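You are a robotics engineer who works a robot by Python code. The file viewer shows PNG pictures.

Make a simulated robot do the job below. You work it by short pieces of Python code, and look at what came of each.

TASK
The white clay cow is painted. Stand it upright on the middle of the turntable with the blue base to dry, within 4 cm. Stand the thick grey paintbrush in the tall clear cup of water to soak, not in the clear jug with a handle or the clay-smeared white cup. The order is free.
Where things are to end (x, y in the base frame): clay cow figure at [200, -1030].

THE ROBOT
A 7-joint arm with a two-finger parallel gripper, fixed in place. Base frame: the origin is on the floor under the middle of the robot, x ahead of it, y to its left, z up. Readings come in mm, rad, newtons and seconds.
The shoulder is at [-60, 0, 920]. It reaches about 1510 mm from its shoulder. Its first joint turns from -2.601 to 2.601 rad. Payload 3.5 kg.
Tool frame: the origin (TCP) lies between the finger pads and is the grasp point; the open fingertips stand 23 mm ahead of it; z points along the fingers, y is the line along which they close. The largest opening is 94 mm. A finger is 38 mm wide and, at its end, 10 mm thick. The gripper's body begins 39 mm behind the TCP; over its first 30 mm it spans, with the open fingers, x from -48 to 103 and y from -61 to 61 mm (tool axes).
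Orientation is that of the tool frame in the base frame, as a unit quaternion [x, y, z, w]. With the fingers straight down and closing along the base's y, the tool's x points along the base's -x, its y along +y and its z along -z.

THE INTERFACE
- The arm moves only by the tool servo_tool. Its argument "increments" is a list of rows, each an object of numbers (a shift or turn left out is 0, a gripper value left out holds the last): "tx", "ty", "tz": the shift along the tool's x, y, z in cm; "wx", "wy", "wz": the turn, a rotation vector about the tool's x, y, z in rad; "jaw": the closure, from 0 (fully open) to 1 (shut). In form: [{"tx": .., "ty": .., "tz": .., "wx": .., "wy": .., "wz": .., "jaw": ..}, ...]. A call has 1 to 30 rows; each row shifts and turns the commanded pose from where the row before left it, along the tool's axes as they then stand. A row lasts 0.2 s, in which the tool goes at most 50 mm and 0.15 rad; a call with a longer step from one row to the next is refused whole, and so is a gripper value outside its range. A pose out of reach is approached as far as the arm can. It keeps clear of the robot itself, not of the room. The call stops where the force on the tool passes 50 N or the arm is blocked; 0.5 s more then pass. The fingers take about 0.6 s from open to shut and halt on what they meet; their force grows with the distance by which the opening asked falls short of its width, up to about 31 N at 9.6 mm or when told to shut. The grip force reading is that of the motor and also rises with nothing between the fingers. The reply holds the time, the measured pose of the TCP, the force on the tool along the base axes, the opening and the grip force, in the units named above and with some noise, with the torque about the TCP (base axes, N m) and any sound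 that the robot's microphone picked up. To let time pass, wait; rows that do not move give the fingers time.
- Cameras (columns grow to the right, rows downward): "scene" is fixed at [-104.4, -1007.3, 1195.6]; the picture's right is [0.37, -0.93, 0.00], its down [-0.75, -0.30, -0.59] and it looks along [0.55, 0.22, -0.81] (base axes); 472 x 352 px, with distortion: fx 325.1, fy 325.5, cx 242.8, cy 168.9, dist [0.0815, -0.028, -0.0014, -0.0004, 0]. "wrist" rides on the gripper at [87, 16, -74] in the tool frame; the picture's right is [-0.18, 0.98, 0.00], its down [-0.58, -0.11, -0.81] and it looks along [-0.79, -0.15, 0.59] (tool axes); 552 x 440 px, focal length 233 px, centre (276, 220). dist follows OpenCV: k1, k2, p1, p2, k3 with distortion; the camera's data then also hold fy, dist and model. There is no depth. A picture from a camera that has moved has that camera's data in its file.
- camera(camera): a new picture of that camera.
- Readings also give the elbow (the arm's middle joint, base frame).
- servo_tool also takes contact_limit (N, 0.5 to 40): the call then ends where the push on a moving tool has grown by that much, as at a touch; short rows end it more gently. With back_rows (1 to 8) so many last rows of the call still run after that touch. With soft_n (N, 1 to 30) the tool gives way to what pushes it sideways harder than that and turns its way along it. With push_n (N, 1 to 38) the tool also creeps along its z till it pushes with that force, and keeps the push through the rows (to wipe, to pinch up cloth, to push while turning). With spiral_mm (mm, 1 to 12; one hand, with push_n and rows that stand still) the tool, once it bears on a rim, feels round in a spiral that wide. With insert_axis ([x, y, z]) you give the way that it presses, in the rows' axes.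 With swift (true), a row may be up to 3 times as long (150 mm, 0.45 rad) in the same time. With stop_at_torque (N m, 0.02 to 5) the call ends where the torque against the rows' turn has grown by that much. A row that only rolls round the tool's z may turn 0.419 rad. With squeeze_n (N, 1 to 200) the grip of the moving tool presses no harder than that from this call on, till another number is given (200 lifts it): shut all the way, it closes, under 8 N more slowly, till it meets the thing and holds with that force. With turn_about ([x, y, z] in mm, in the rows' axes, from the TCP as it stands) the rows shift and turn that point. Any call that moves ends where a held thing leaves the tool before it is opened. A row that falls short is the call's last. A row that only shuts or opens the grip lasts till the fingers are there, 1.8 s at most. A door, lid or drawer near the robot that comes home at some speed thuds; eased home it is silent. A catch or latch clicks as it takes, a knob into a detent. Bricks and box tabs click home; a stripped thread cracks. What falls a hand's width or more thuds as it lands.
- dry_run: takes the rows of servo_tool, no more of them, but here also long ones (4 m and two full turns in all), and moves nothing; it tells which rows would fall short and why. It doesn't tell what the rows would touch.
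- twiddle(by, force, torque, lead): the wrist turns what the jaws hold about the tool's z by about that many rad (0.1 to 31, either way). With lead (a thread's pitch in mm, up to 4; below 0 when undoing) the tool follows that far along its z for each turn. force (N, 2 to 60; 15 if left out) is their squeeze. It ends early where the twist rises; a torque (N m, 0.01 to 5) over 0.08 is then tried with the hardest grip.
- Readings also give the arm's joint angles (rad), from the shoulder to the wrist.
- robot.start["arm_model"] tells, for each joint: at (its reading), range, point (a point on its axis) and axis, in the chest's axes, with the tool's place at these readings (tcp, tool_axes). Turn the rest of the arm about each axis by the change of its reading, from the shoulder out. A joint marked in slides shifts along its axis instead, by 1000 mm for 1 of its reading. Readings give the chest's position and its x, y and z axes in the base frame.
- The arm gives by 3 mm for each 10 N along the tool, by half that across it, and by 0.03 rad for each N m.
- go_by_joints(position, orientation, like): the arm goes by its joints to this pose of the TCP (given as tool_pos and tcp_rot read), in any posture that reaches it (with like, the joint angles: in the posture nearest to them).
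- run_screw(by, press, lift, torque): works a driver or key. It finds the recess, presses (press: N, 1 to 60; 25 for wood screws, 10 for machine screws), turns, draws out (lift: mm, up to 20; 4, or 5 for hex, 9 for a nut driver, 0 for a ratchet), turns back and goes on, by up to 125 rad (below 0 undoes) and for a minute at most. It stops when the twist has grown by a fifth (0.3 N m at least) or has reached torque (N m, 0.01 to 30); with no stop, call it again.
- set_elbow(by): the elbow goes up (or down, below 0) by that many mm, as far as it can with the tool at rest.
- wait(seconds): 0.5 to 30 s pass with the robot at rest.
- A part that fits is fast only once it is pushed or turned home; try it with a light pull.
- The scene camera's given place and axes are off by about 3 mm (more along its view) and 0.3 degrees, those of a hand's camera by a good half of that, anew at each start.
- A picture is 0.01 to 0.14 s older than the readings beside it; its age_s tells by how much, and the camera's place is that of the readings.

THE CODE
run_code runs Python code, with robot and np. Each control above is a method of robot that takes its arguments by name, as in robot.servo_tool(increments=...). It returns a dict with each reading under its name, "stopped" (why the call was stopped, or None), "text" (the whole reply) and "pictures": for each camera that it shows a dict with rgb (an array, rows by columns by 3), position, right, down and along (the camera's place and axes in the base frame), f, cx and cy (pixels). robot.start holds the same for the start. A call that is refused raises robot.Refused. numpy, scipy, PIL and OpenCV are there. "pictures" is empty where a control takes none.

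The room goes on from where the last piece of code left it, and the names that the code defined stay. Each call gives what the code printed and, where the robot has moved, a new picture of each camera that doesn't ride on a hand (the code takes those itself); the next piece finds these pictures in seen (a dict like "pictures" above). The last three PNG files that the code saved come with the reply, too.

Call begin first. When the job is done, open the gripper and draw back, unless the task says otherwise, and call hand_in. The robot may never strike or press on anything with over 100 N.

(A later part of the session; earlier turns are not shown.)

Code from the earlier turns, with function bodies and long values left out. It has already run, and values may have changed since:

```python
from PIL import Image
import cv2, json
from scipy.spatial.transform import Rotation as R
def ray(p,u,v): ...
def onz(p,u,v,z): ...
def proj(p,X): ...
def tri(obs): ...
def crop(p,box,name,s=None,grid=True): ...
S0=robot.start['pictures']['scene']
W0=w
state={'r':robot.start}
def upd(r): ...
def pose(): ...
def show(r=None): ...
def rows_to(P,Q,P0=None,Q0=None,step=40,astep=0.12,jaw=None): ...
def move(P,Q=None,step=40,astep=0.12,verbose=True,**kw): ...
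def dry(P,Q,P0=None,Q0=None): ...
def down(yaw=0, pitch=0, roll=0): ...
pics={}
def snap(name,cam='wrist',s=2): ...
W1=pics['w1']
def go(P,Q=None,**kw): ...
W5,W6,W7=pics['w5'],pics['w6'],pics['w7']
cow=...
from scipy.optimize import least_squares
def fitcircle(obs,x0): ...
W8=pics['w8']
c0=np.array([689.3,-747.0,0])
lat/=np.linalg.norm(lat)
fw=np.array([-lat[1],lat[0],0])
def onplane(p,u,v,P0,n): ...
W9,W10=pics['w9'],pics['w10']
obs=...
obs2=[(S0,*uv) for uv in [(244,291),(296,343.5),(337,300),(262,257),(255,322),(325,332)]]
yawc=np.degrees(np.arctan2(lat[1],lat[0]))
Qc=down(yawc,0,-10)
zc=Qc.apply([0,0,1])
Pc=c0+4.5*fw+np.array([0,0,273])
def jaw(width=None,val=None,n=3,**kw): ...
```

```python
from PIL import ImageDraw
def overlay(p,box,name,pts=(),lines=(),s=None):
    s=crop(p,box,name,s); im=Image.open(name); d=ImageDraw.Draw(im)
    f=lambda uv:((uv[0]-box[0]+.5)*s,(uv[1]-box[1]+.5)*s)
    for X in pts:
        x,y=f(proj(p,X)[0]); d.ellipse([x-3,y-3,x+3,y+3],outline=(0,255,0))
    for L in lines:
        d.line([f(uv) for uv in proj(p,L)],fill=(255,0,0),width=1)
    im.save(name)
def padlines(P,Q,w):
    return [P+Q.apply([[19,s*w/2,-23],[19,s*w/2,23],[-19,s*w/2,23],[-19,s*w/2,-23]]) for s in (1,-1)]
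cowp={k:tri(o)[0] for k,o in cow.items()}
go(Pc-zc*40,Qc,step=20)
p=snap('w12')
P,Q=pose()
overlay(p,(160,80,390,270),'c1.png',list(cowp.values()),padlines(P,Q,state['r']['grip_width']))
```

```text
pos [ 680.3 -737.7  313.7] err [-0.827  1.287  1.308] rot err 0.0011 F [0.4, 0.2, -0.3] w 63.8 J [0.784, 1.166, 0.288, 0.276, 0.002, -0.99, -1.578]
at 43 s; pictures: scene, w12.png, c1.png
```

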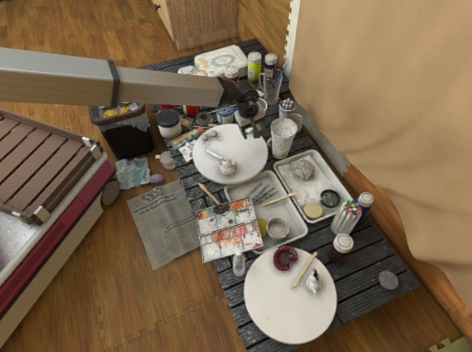

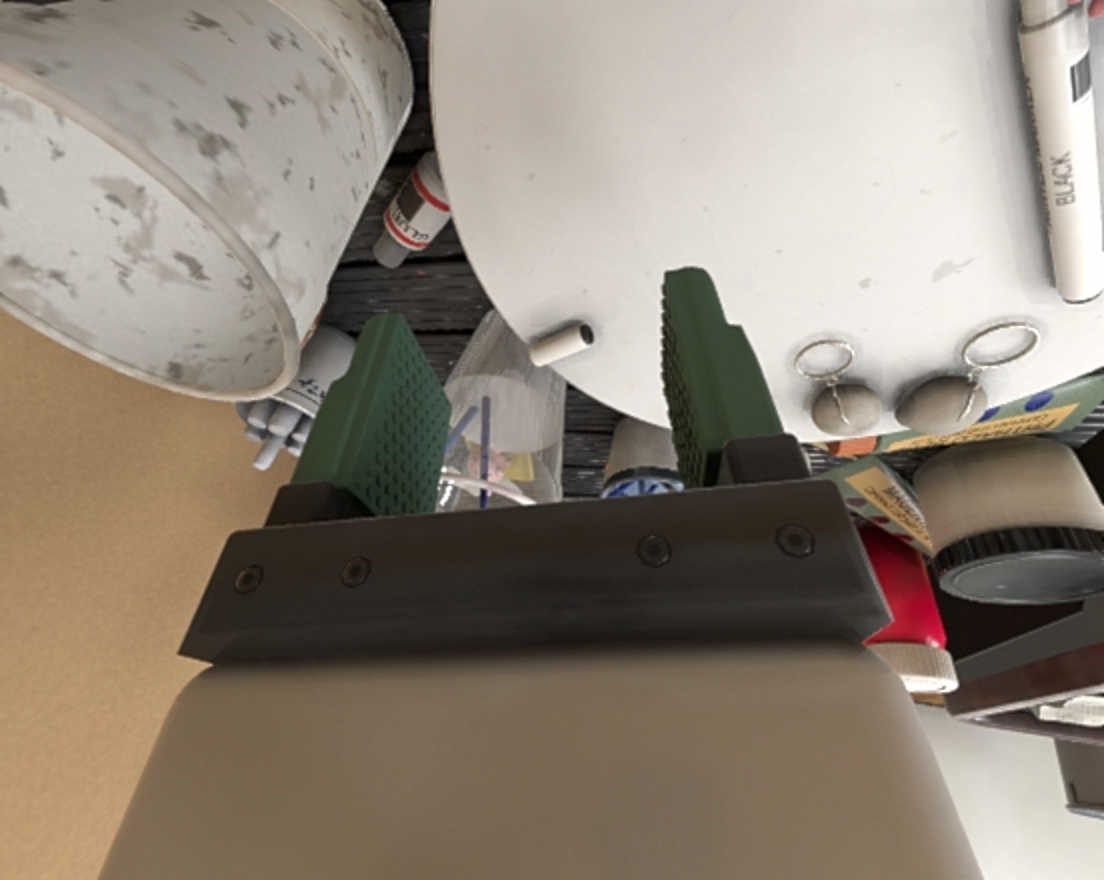

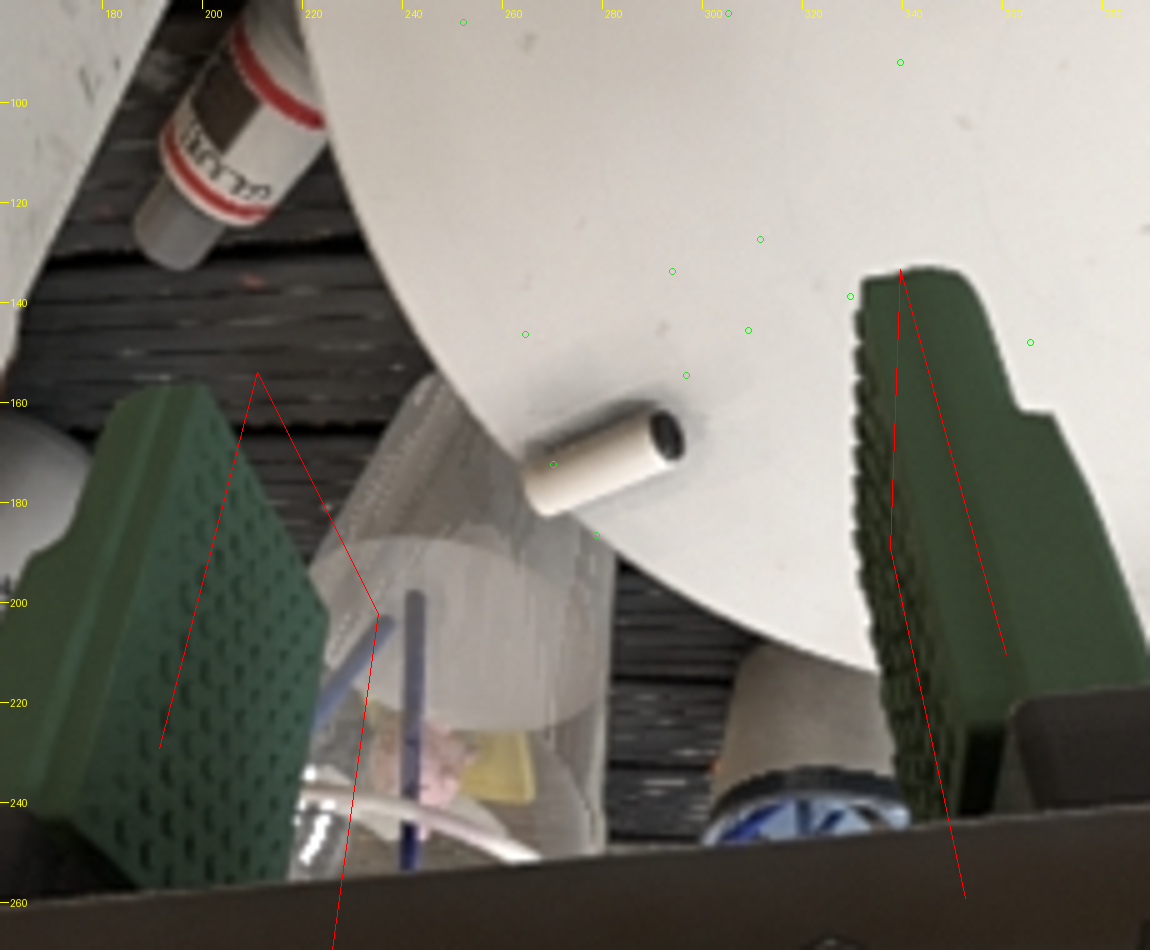

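```python
print(state['r']['text'])
Sa=seen['scene']
go(Pc-zc*130,Qc)
print(state['r']['text'])
a=snap('sa','scene',1)
r=upd(robot.wait(seconds=2)); print(r['text'])
b=snap('sb','scene',1)
box=(170,100,300,200)
ims=[Image.fromarray(x['rgb']).crop(box).resize((650,500),Image.BICUBIC) for x in (S0,Sa,a,b)]
M=Image.new('RGB',(1300,1000))
for i,x in enumerate(ims): M.paste(x,((i%2)*650,(i//2)*500))
M.save('c1.png')
p=snap('w13')
```

```text
clock: 42.4
tool_pos: [680.3, -737.7, 313.7]
tcp_rot: [-0.386, 0.918, -0.08, 0.034]
contact_force: [0.4, 0.2, -0.3]
mean force: [0.07, -0.04, 0.01]
moment: [0.03, -0.02, -0.01]
grip_width: 63.8
grip_force: 0.0
joint angles: [0.784, 1.166, 0.288, 0.276, 0.002, -0.99, -1.578]
elbow: [593.9, -648.6, 523.4]
chest position: [-60.9, -1.1, 918.8]
chest axes: [[1.0, 0.0, 0.0003], [0.0, 1.0, 0.001], [-0.0003, -0.001, 1.0]]
pos [ 671.6 -728.1  401.2] err [ 1.633 -0.054  0.175] rot err 0.0011 F [0.7, -0.5, -0.3] w 63.8 J [0.782, 1.236, 0.265, 0.255, 0.0, -1.061, -1.576]
clock: 46.8
tool_pos: [671.6, -728.1, 401.2]
tcp_rot: [-0.386, 0.918, -0.08, 0.034]
contact_force: [0.7, -0.5, -0.3]
mean force: [0.25, 0.17, 0.16]
moment: [-0.01, -0.02, 0.01]
grip_width: 63.8
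grip_force: 0.0
joint angles: [0.782, 1.236, 0.265, 0.255, 0.0, -1.061, -1.576]
elbow: [582.1, -637.8, 604.8]
chest position: [-60.9, -1.1, 918.8]
chest axes: [[1.0, 0.0, 0.0003], [0.0, 1.0, 0.001], [-0.0003, -0.001, 1.0]]
clock: 48.8
tool_pos: [671.6, -728.1, 401.2]
tcp_rot: [-0.386, 0.918, -0.08, 0.034]
contact_force: [0.2, 0.2, 0.1]
mean force: [0.13, -0.14, 0.15]
moment: [0.01, 0.0, -0.04]
grip_width: 63.8
grip_force: 0.0
joint angles: [0.782, 1.236, 0.265, 0.255, 0.0, -1.061, -1.576]
elbow: [582.1, -637.8, 604.8]
chest position: [-60.9, -1.1, 918.8]
chest axes: [[1.0, 0.0, 0.0003], [0.0, 1.0, 0.001], [-0.0003, -0.001, 1.0]]
at 49 s; pictures: scene, sb.png, c1.png, w13.png
```

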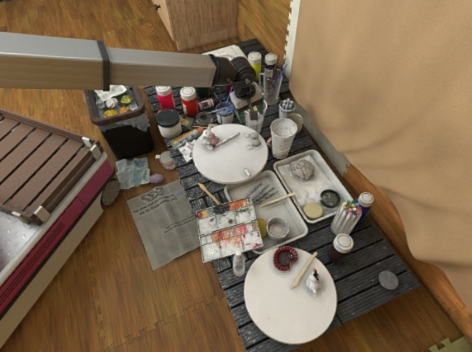

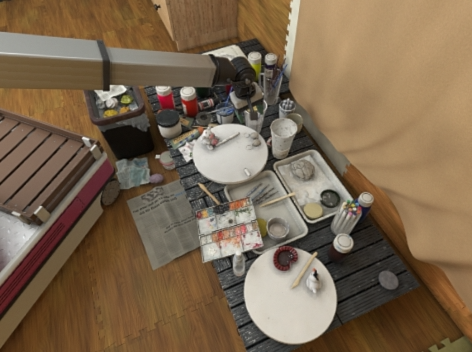

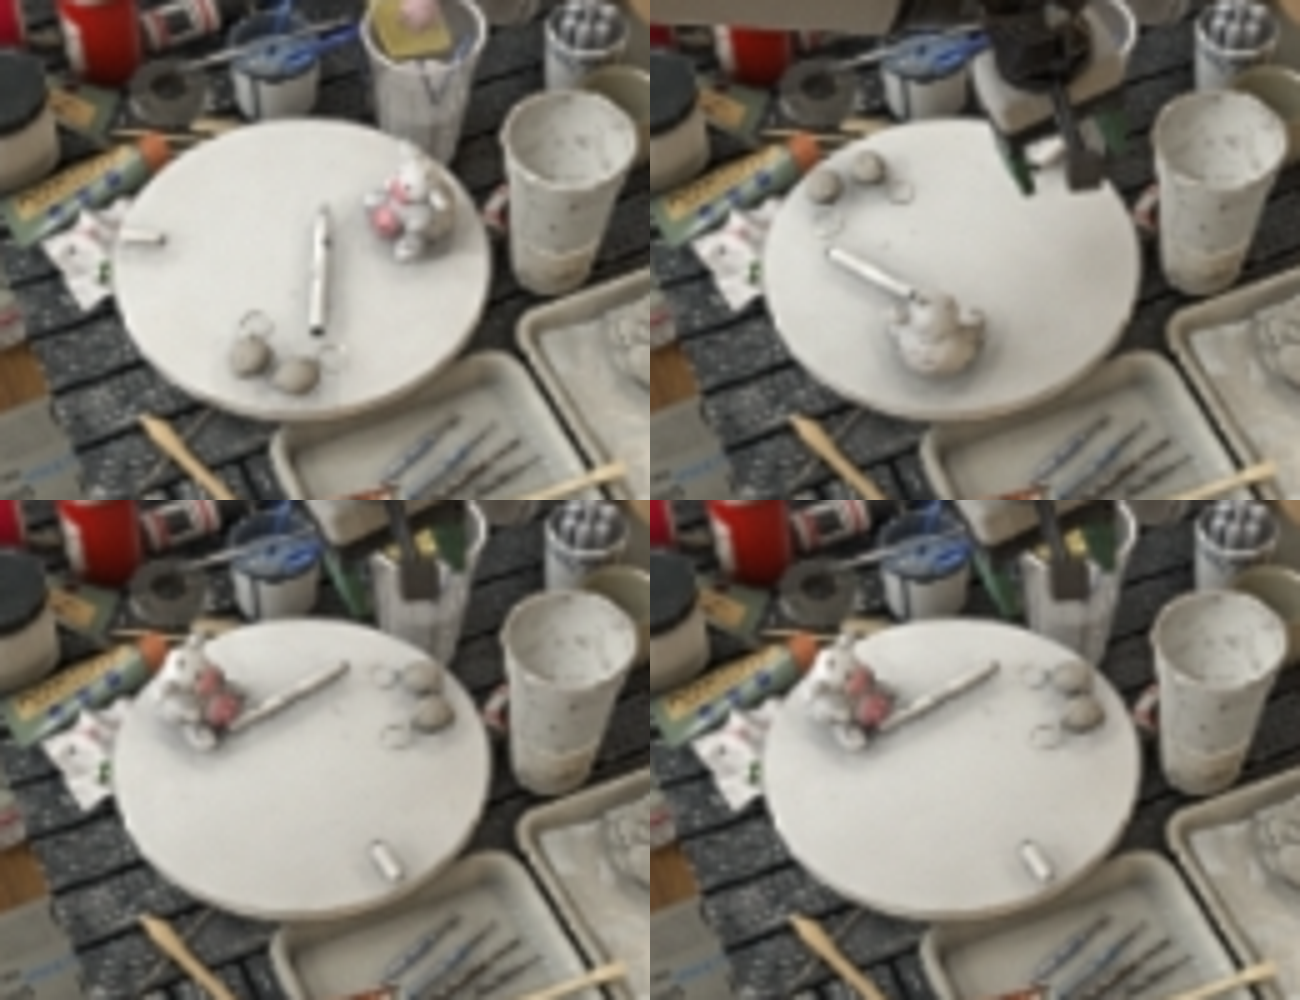

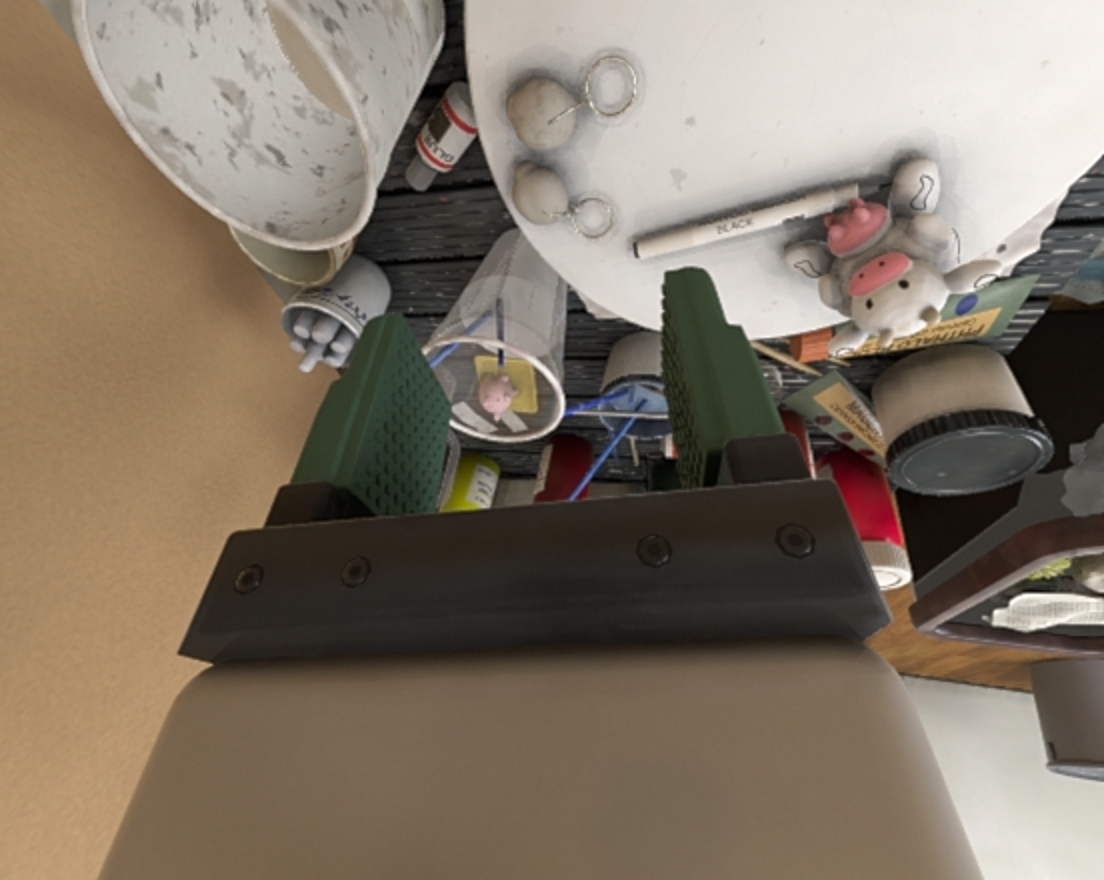

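```python
go([610,-720,420],down(20,-5))
go([610,-720,420],down(20,-5))
p=snap('w14')
go([640,-640,420],down(30,-20))
p=snap('w15')
```

```text
pos [ 610.1 -720.6  419.9] err [ 0.1 -0.6 -0.1] rot err 0.0072 F [0.5, 0.0, -0.7] w 63.8 J [0.806, 1.25, 0.257, 0.246, -0.087, -1.281, -1.122]
pos [ 610.5 -718.3  418.6] err [ 0.5  1.7 -1.4] rot err 0.0047 F [0.3, -0.9, 0.5] w 63.8 J [0.806, 1.251, 0.257, 0.246, -0.084, -1.29, -1.134]
pos [ 638.4 -642.6  421.9] err [-1.6 -2.6  1.9] rot err 0.0078 F [-0.3, -0.2, 0.1] w 63.8 J [0.684, 1.237, 0.248, 0.237, -0.34, -1.375, -1.114]
at 53 s; pictures: scene, w14.png, w15.png
```

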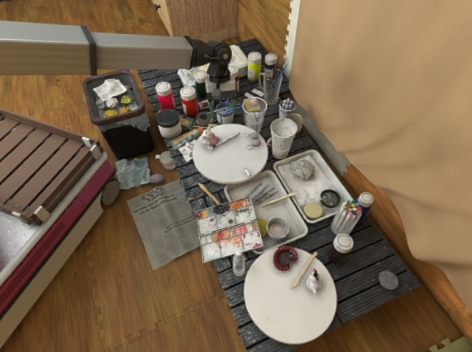

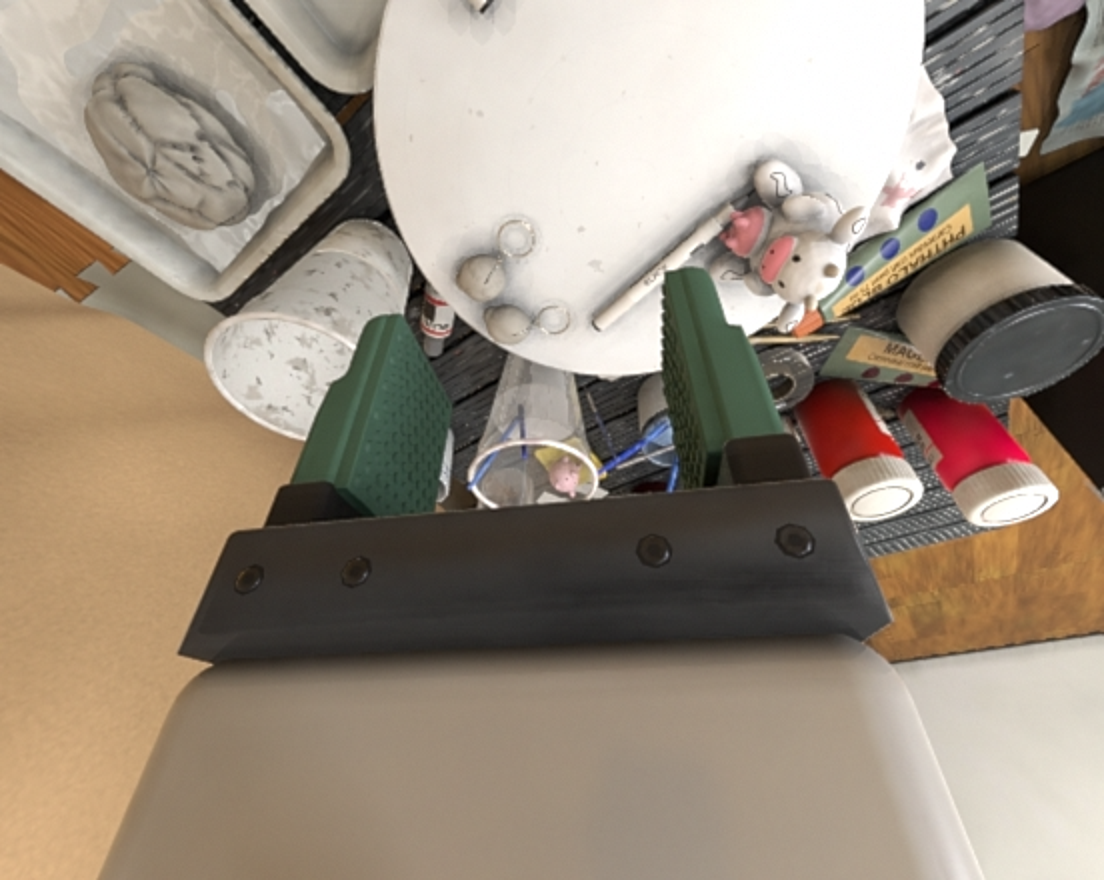

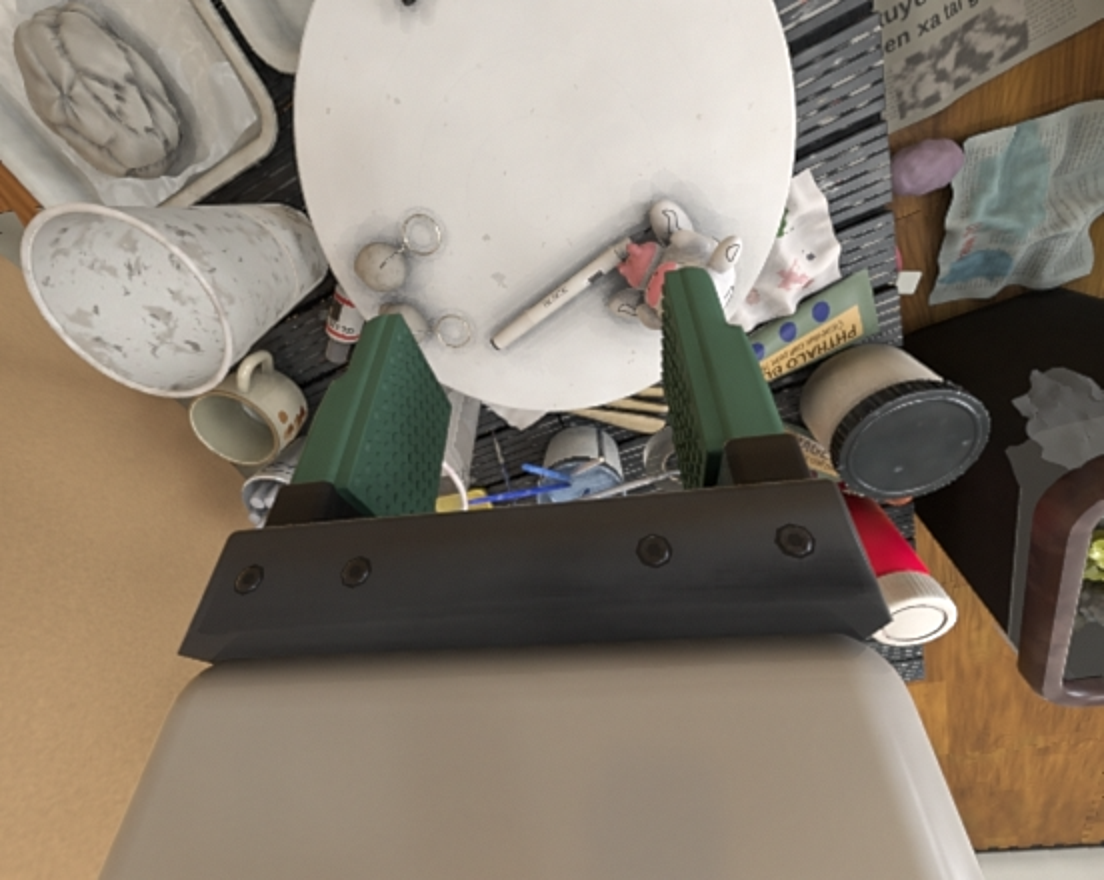

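```python
W11,W12,W13,W14,W15=[pics['w%d'%i] for i in range(11,16)]
CT=np.array([625.7,-671.9])
def ortho(p,c,z,half=160,s=2,rot=0):
    n=half*2*s
    g=(np.arange(n)-n/2)/s
    U,V=np.meshgrid(g,g)   # right = +x, up = +y
    X=U; Y=-V
    a=np.radians(rot); Xr=np.cos(a)*X-np.sin(a)*Y; Yr=np.sin(a)*X+np.cos(a)*Y
    Pw=np.stack([Xr+c[0],Yr+c[1],np.full_like(X,z)],-1).reshape(-1,3)
    uv=proj(p,Pw).reshape(n,n,2).astype(np.float32)
    return cv2.remap(p['rgb'],uv[...,0],uv[...,1],cv2.INTER_CUBIC)
def polar(X): d=np.array(X[:2])-CT; return np.round([np.linalg.norm(d),np.degrees(np.arctan2(d[1],d[0]))],1)
for nm,b,a in [('ballA',onz(W1,286.5,66,222),onz(W14,253.5,162,222)),('ballB',onz(W1,312,63,222),onz(W14,240.5,139,222)),
 ('pen end',onz(W6,285,84.5,215),onz(W14,298,163,215)),('speck',onz(W6,333,103.5,210),onz(W14,298,133,210)),('cap',onz(W6,498.5,61,215),onz(W14,244,3,215)),('eyeL',cowp['eyeL'],onz(W14,398.5,129,266)),('eyeR',cowp['eyeR'],onz(W14,391.5,142,266))]:
    print(nm,b,polar(b),a,polar(a),(polar(a)[1]-polar(b)[1])%360)
M=np.vstack([np.hstack([ortho(W1,CT,212),ortho(W6,CT,212)]),np.hstack([ortho(W15,CT,212,rot=140),ortho(W14,CT,212,rot=140)])])
Image.fromarray(M).save('c1.png')
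```

```text
ballA [ 508.978 -716.217  222.   ] [ 124.9 -159.2] [ 727.622 -735.284  222.   ] [120.  -31.9] 127.29999999999998
ballB [ 512.064 -678.458  222.   ] [ 113.8 -176.7] [ 695.15  -755.371  222.   ] [108.6 -50.2] 126.49999999999999
pen end [ 558.189 -712.767  215.   ] [  78.9 -148.8] [ 722.969 -671.272  215.   ] [97.3  0.4] 149.20000000000002
speck [ 588.319 -680.825  210.   ] [  38.4 -166.6] [ 680.28 -681.36  210.  ] [55.4 -9.8] 156.79999999999998
cap [ 596.262 -566.888  215.   ] [109.1 105.7] [ 564.206 -759.886  215.   ] [ 107.3 -125. ] 129.3
eyeL [ 674.093 -741.509  266.087] [ 84.8 -55.2] [ 628.817 -588.12   266.   ] [83.8 87.9] 143.10000000000002
eyeR [ 684.708 -730.795  266.131] [ 83.4 -44.9] [ 643.945 -587.351  266.   ] [86.5 77.8] 122.69999999999999
at 53 s; pictures: c1.png
```

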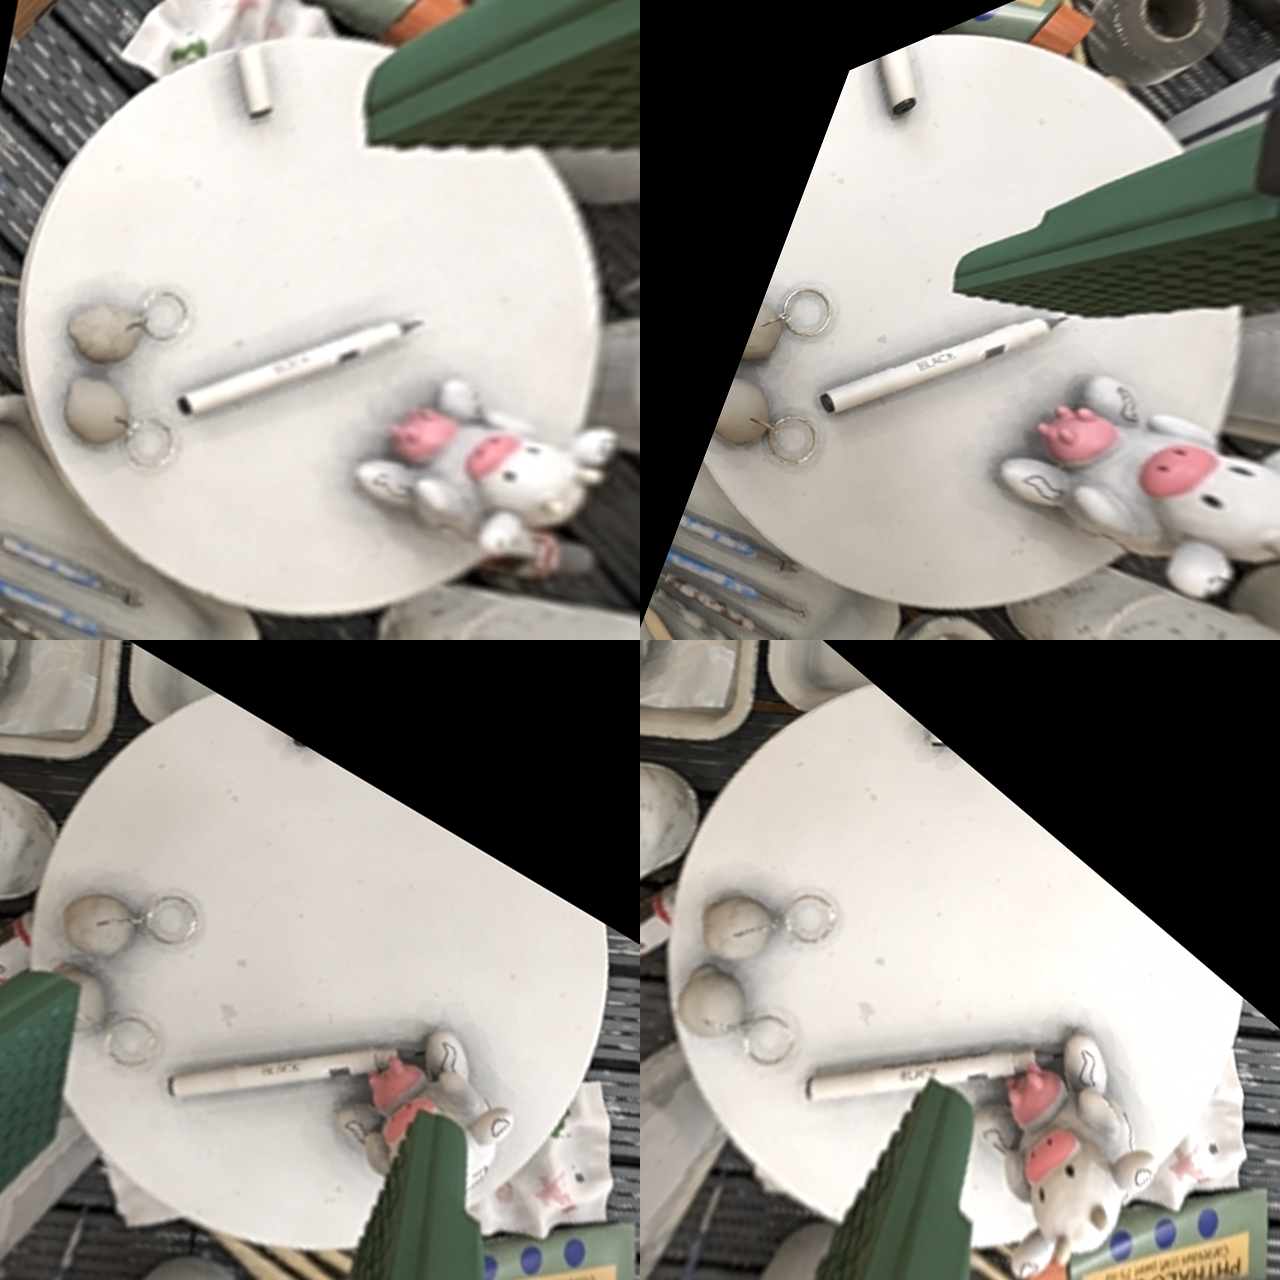

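```python
def camR(p): return np.stack([p['right'],p['down'],p['along']],1)
# fixed mask of gripper
mask=np.full((440,552),255,np.uint8)
cv2.fillPoly(mask,[np.array([[80,440],[80,255],[140,160],[200,145],[232,195],[228,250],[322,240],[322,125],[395,120],[470,215],[470,330],[500,440]])],0)
sift=cv2.SIFT_create(contrastThreshold=0.02)
def feats(p):
    g=cv2.cvtColor(p['rgb'],cv2.COLOR_RGB2GRAY); g=cv2.resize(g,None,fx=2,fy=2,interpolation=cv2.INTER_CUBIC)
    k,d=sift.detectAndCompute(g,cv2.resize(mask,None,fx=2,fy=2,interpolation=cv2.INTER_NEAREST))
    return (np.array([x.pt for x in k])-0.25-0.5)/2, d
names=['w1','w3b','w4','w5','w6','w7','w8','w9','w10','w11','w12','w13','w14','w15']
F={n:feats(pics[n]) for n in names}
def rays(p,uv,dp=np.zeros(3),dr=np.zeros(3),df=0):
    C=camR(p); c=np.c_[(uv[:,0]-p['cx'])/(p['f']+df),(uv[:,1]-p['cy'])/(p['f']+df),np.ones(len(uv))]
    d=(C@R.from_rotvec(dr).as_matrix()@c.T).T; d/=np.linalg.norm(d,axis=1,keepdims=True)
    return p['position']+C@dp,d
def gap(a,b,ua,ub,x):
    oa,da=rays(a,ua,x[:3],x[3:6]); ob,db=rays(b,ub,x[:3],x[3:6])
    n=np.cross(da,db); nn=np.linalg.norm(n,axis=1); g=(n@(ob-oa))/nn
    ta=np.einsum('ij,ij->i',np.cross(ob-oa,db),n)/nn**2; tb=np.einsum('ij,ij->i',np.cross(ob-oa,da),n)/nn**2
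    return g,ta,tb
bf=cv2.BFMatcher(); Ms=[]
for i,a in enumerate(names):
    for b in names[i+1:]:
        m=[x for x,y in bf.knnMatch(F[a][1],F[b][1],k=2) if x.distance<0.72*y.distance]
        if not m: continue
        ua=F[a][0][[x.queryIdx for x in m]]; ub=F[b][0][[x.trainIdx for x in m]]
        g,ta,tb=gap(pics[a],pics[b],ua,ub,np.zeros(6))
        ok=(np.abs(g)<9)&(ta>80)&(tb>80)&(ta<900)
        if ok.sum()>=6:
            idx=np.where(ok)[0]; np.random.seed(0); np.random.shuffle(idx); idx=idx[:40]
            Ms.append((a,b,ua[idx],ub[idx]))
print(len(Ms),sum(len(m[2]) for m in Ms))
def res(x):
    out=[]
    for a,b,ua,ub in Ms:
        g,ta,tb=gap(pics[a],pics[b],ua,ub,x); out.append(g/np.hypot(ta,tb)*232.8)
    return np.concatenate(out)
print('before',np.median(np.abs(res(np.zeros(6)))))
s=least_squares(res,np.zeros(6),loss='cauchy',f_scale=0.4,x_scale=[1,1,1,.003,.003,.003]); print(s.x[:3],np.degrees(s.x[3:]),np.median(np.abs(s.fun)))
Ct=R.from_quat(robot.start['tcp_rot']).inv().as_matrix()@camR(W0); pt=R.from_quat(robot.start['tcp_rot']).inv().apply(W0['position']-np.array(robot.start['tool_pos']))
print('cam in tool',pt,Ct,'shift in tool',Ct@s.x[:3])
HE=s.x.copy()
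```

```text
45 996
before 0.5335027785914919
[ 3.133 -0.162 -0.908] [-0.354 -0.127  0.186] 0.38939420953370285
cam in tool [ 85.4    13.948 -73.872] [[-0.184 -0.58  -0.793]
 [ 0.983 -0.107 -0.15 ]
 [ 0.002 -0.807  0.59 ]] shift in tool [ 0.237  3.233 -0.399]
at 53 s; pictures: none, as the robot has not moved
```

```python
def fix(p):
    if p.get('fixed') or 'dist' in p: return p
    C=camR(p); p['raw']=(p['position'].copy(),C.copy())
    p['position']=p['position']+C@HE[:3]
    C2=C@R.from_rotvec(HE[3:6]).as_matrix()
    p['right'],p['down'],p['along']=C2[:,0],C2[:,1],C2[:,2]; p['fixed']=True; return p
for n,p in pics.items(): fix(p)
fix(W0)
def snap(name,cam='wrist',s=2):
    r=robot.camera(camera=cam); p=fix(r['pictures'][cam]); pics[name]=p
    p['tcp']=pose(); p['w']=state['r']['grip_width']
    Image.fromarray(p['rgb']).resize((p['rgb'].shape[1]*s,p['rgb'].shape[0]*s),Image.BICUBIC).save(name+'.png'); return p
P,Q=pose()
for L in padlines(P,Q,63.8): print(proj(W15,L)[1:3])
for k,o in cow.items():
    X,e=tri(o); print(k,X,np.round(e,1))
go([610,-660,400],down(90,-5))
p=snap('w16')
go([630,-555,400],down(90,-22))
p=snap('w17')
```

```text
[[327.982 132.22 ]
 [328.722 187.59 ]]
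[[201.516 153.216]
 [227.782 200.709]]
eyeL [ 676.472 -739.452  266.553] [0.7 0.6 1. ]
eyeR [ 687.135 -728.718  266.703] [0.8 0.5 1. ]
hornL [ 684.718 -751.435  280.718] [0.7 1.2 1.3]
hornR [ 698.609 -738.454  280.856] [0.7 0.7]
earL [ 668.465 -772.872  265.809] [0.7 0.6 1.2]
earR [ 719.413 -719.922  267.067] [0.4 0.5 0.4]
footL [ 646.613 -742.819  217.133] [0.  0.6 0.6]
footR [ 691.374 -698.775  218.371] [0.3 0.2 0.1]
teat [ 660.241 -720.824  219.864] [0.7 0.5 0.6]
armL [ 663.483 -746.206  235.588] [0.8 0.7 1.5]
armR [ 695.29  -714.762  237.536] [1.1 0.4 1. ]
nosL [ 672.399 -730.694  256.121] [0.6 0.5 0.8]
pen [ 680.845 -667.839  212.614] [0.5 0.5]
speck [ 658.212 -788.961  209.412] [5.5 2.1 3.4]
pos [ 612.7 -658.4  399.6] err [ 2.7  1.6 -0.4] rot err 0.0059 F [0.5, 0.0, -0.2] w 63.8 J [0.766, 1.213, 0.232, 0.222, -0.065, -1.152, -2.307]
pos [ 628.9 -554.5  398. ] err [-1.1  0.5 -2. ] rot err 0.0046 F [0.1, -0.4, -0.3] w 63.8 J [0.618, 1.166, 0.195, 0.185, -0.384, -0.974, -1.998]
at 58 s; pictures: scene, w16.png, w17.png
```

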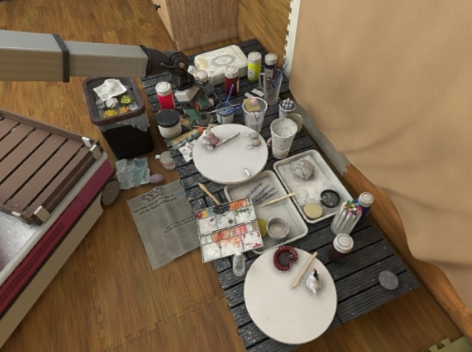

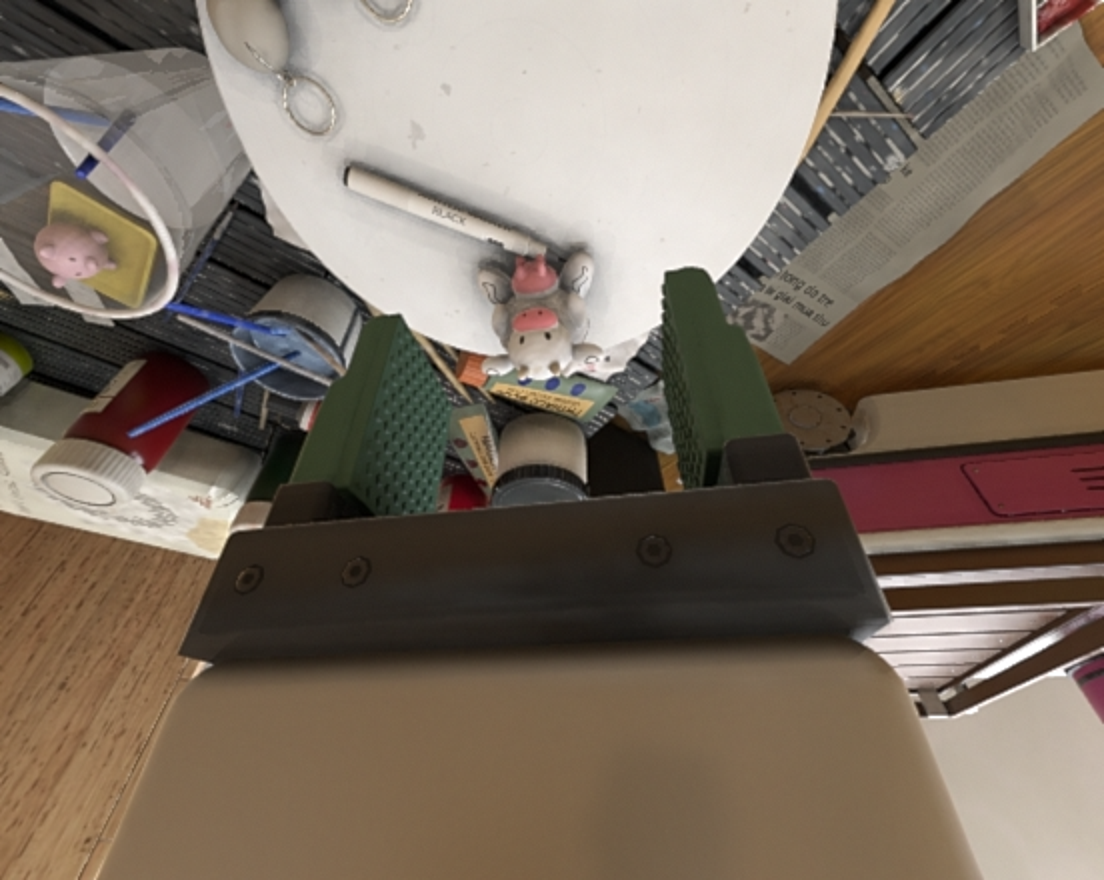

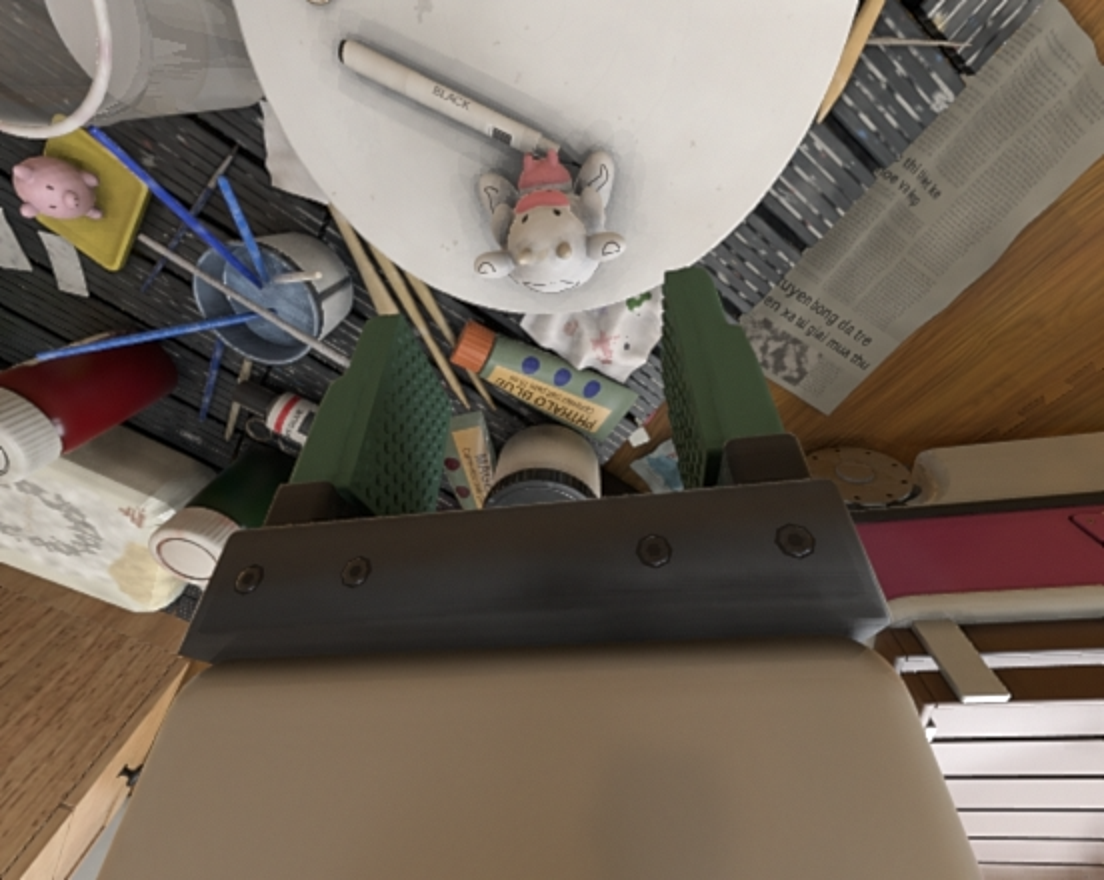

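```python
W16,W17=pics['w16'],pics['w17']
crop(W16,(220,105,320,200),'c1.png')
crop(W17,(225,60,325,155),'c2.png')
crop(W14,(345,70,445,175),'c3.png')
```

```text
at 58 s; pictures: c1.png, c2.png, c3.png
```

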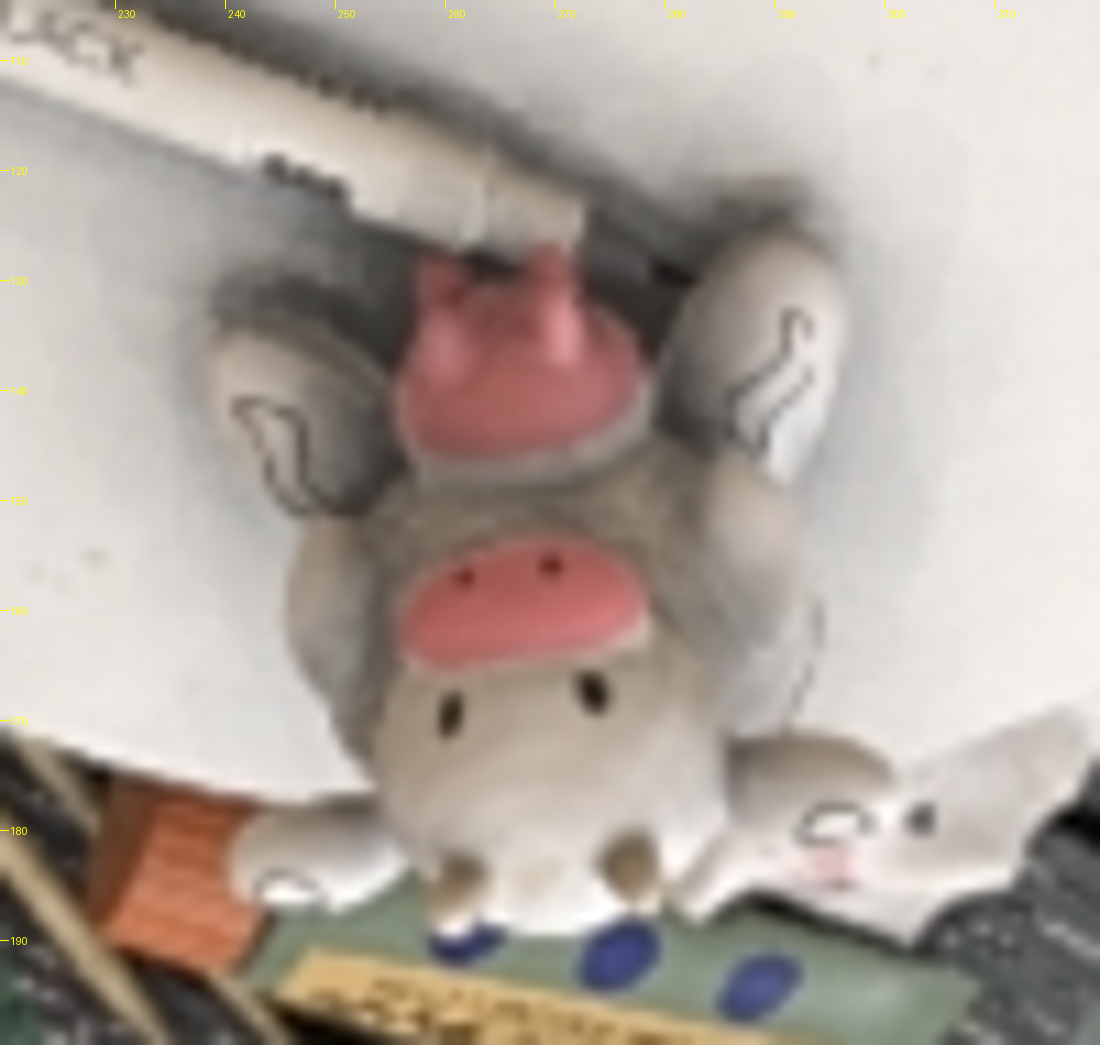

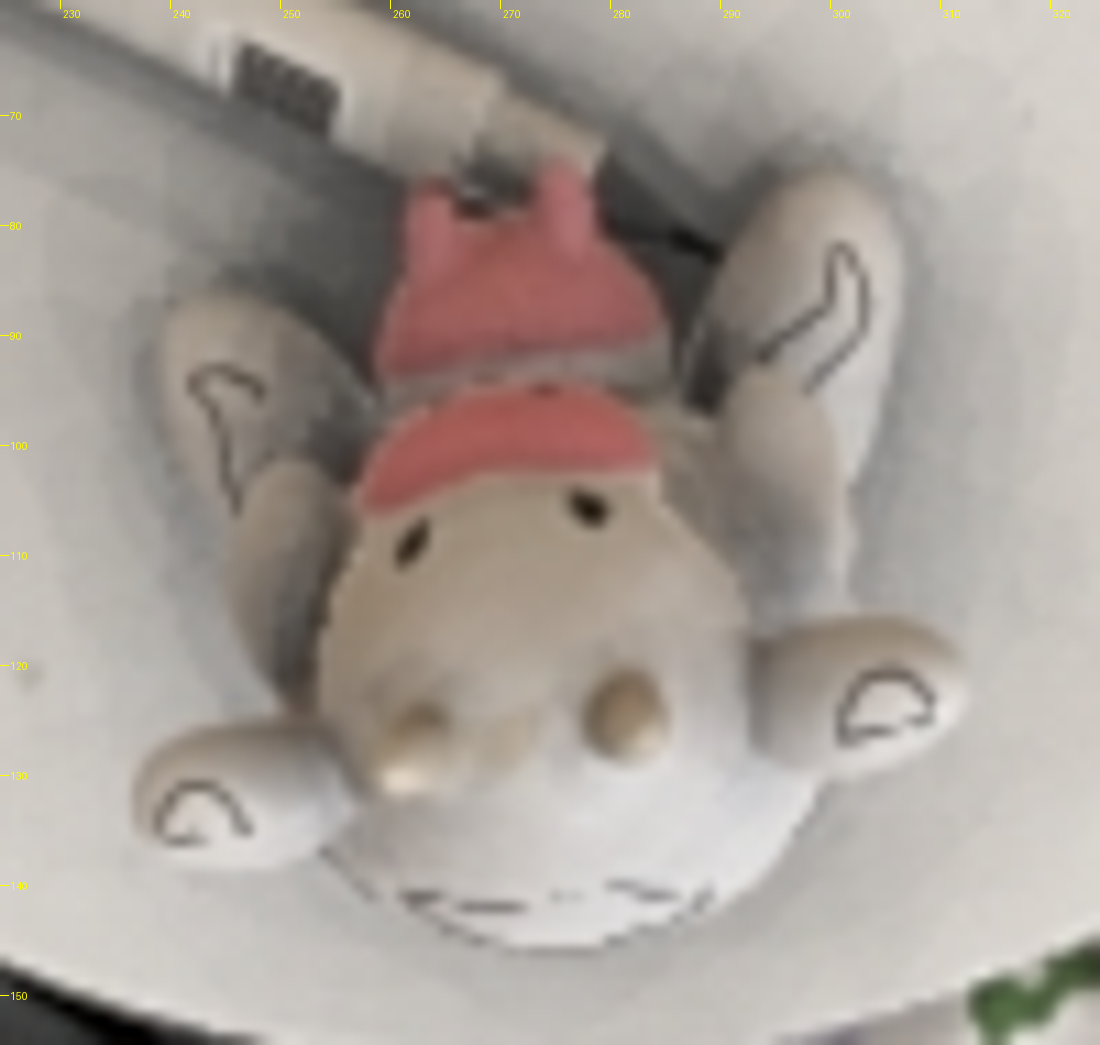

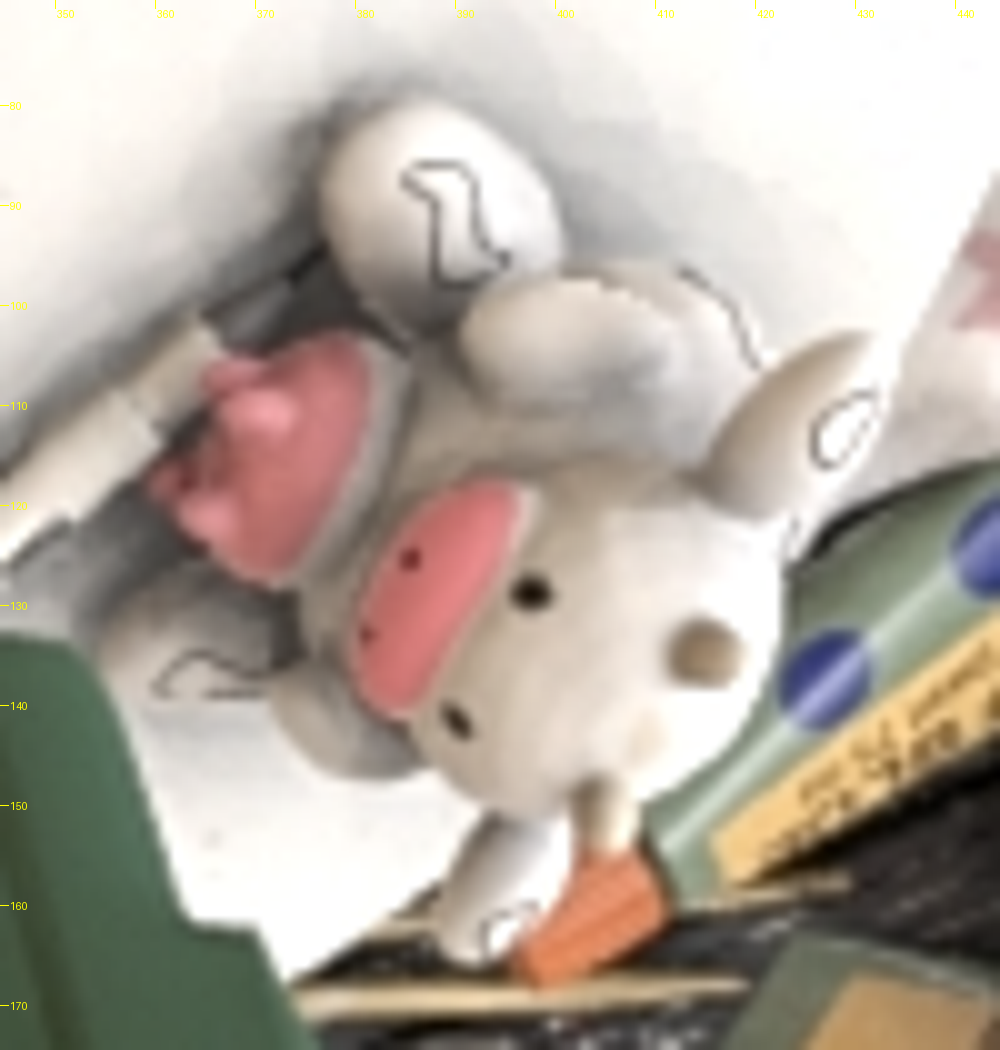

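```python
cow2=dict(eyeL=[(W16,260.5,169.3),(W17,262,109),(W14,390,141.5)],
 eyeR=[(W16,273.3,167.3),(W17,278,105.7),(W14,397.7,128.7)],
 earL=[(W16,240.5,183),(W17,236.5,133)],
 earR=[(W17,312.5,123),(W16,300.5,177.5)],
 hornL=[(W16,260.5,187),(W17,260.5,130.3),(W14,405,155)],
 hornR=[(W16,277,185.5),(W17,282,125.5),(W14,416.5,137)],
 nosL=[(W16,261.7,157),(W14,381.2,133)],nosR=[(W16,269.7,155.8),(W14,385.5,125.3),(W17,274,94.7)])
c2={}
for k,o in cow2.items():
    X,e=tri(o); c2[k]=X; print(k,X,np.round(e,1))
# profile again with the corrected camera
eL=tri(cow['eyeL']+[(W8,283,224)])[0]; eR=tri(cow['eyeR'])[0]; em=(eL+eR)/2
for nm,(u,v) in dict(snout=(290,218),headback=(257,221),neck=(256.5,218),b1=(252,213),b3=(248.5,199),teat=(300,198),horn=(271,238),chin=(286,211),eye=(283,224)).items():
    X=onplane(W8,u,v,em if nm!='eye' else eL,lat); print(nm,X,round((X-em)@fw,1))
print(em, np.degrees(np.arctan2(*(c2['earR']-c2['earL'])[[1,0]])), np.degrees(np.arctan2(*(c2['eyeR']-c2['eyeL'])[[1,0]])))
print('pen end',tri([(W16,172.5,88),(W17,170.5,26),(W14,298,163)]),'pen tip',tri([(W16,281,129.7),(W17,290,82.5),(W14,377,95)]))
```

```text
eyeL [ 643.269 -585.668  266.648] [0.8 0.8 1.3]
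eyeR [ 628.312 -585.763  266.747] [0.8 0.8 1.1]
earL [ 672.531 -567.836  262.785] [0.3 0.3]
earR [ 599.013 -565.116  264.879] [0.5 0.5]
hornL [ 646.675 -570.79   281.075] [2.1 1.6 2.7]
hornR [ 626.676 -571.148  281.429] [0.9 1.1 1.5]
nosL [ 638.279 -598.98   263.28 ] [0.5 0.5]
nosR [ 631.11  -594.581  256.665] [0.9 1.3 0.8]
snout [ 674.339 -726.881  257.505] 10.0
headback [ 703.808 -755.773  259.861] -31.3
neck [ 704.258 -756.214  255.655] -31.9
b1 [ 708.341 -760.216  248.316] -37.6
b3 [ 711.758 -763.567  227.426] -42.4
teat [ 663.769 -716.519  229.001] 24.8
horn [ 691.782 -743.982  283.295] -14.4
chin [ 677.519 -729.999  247.374] 5.6
eye [ 675.684 -738.908  268.953] 0.6
[ 681.487 -733.889  267.329] 177.88090061936848 -179.63599910267854
pen end (array([ 723.203, -667.862,  214.854]), [1.1912415242503553, 0.5813869703081218, 1.4323242147951456]) pen tip (array([ 616.559, -600.527,  215.41 ]), [0.9202658905352639, 1.3051771201675675, 1.2449210232272658])
at 58 s; pictures: none, as the robot has not moved
```

```python
em2=(c2['eyeL']+c2['eyeR'])/2
fw2=np.array([np.cos(np.radians(269.3)),np.sin(np.radians(269.3)),0])
Qc=down(-0.7,0,10); zc=Qc.apply([0,0,1]); print(zc)
Pc=em2-7.9*fw2; Pc[2]=273; print(Pc)
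go([625,-600,410],Qc)
go(Pc-zc*85,Qc)
p=snap('w18')
go(Pc-zc*42,Qc,step=12)
p=snap('w19')
P,Q=pose()
overlay(p,(160,60,390,270),'c1.png',list(c2.values()),padlines(P,Q,state['r']['grip_width']))
```

```text
[ 0.002  0.174 -0.985]
[ 635.887 -577.816  273.   ]
pos [ 626.  -600.3  411.1] err [ 1.  -0.3  1.1] rot err 0.0057 F [-0.1, 1.8, -0.1] w 63.8 J [0.744, 1.223, 0.23, 0.22, 0.136, -1.344, -0.773]
pos [ 632.8 -592.6  357.8] err [-2.907 -0.025  1.091] rot err 0.0057 F [-0.5, -0.5, 0.1] w 63.8 J [0.733, 1.173, 0.239, 0.23, 0.14, -1.293, -0.77]
pos [ 636.6 -585.5  311.4] err [ 0.802 -0.391 -2.962] rot err 0.0105 F [0.4, -0.1, -0.4] w 63.8 J [0.723, 1.131, 0.248, 0.239, 0.133, -1.244, -0.752]
at 65 s; pictures: scene, w18.png, w19.png, c1.png
```

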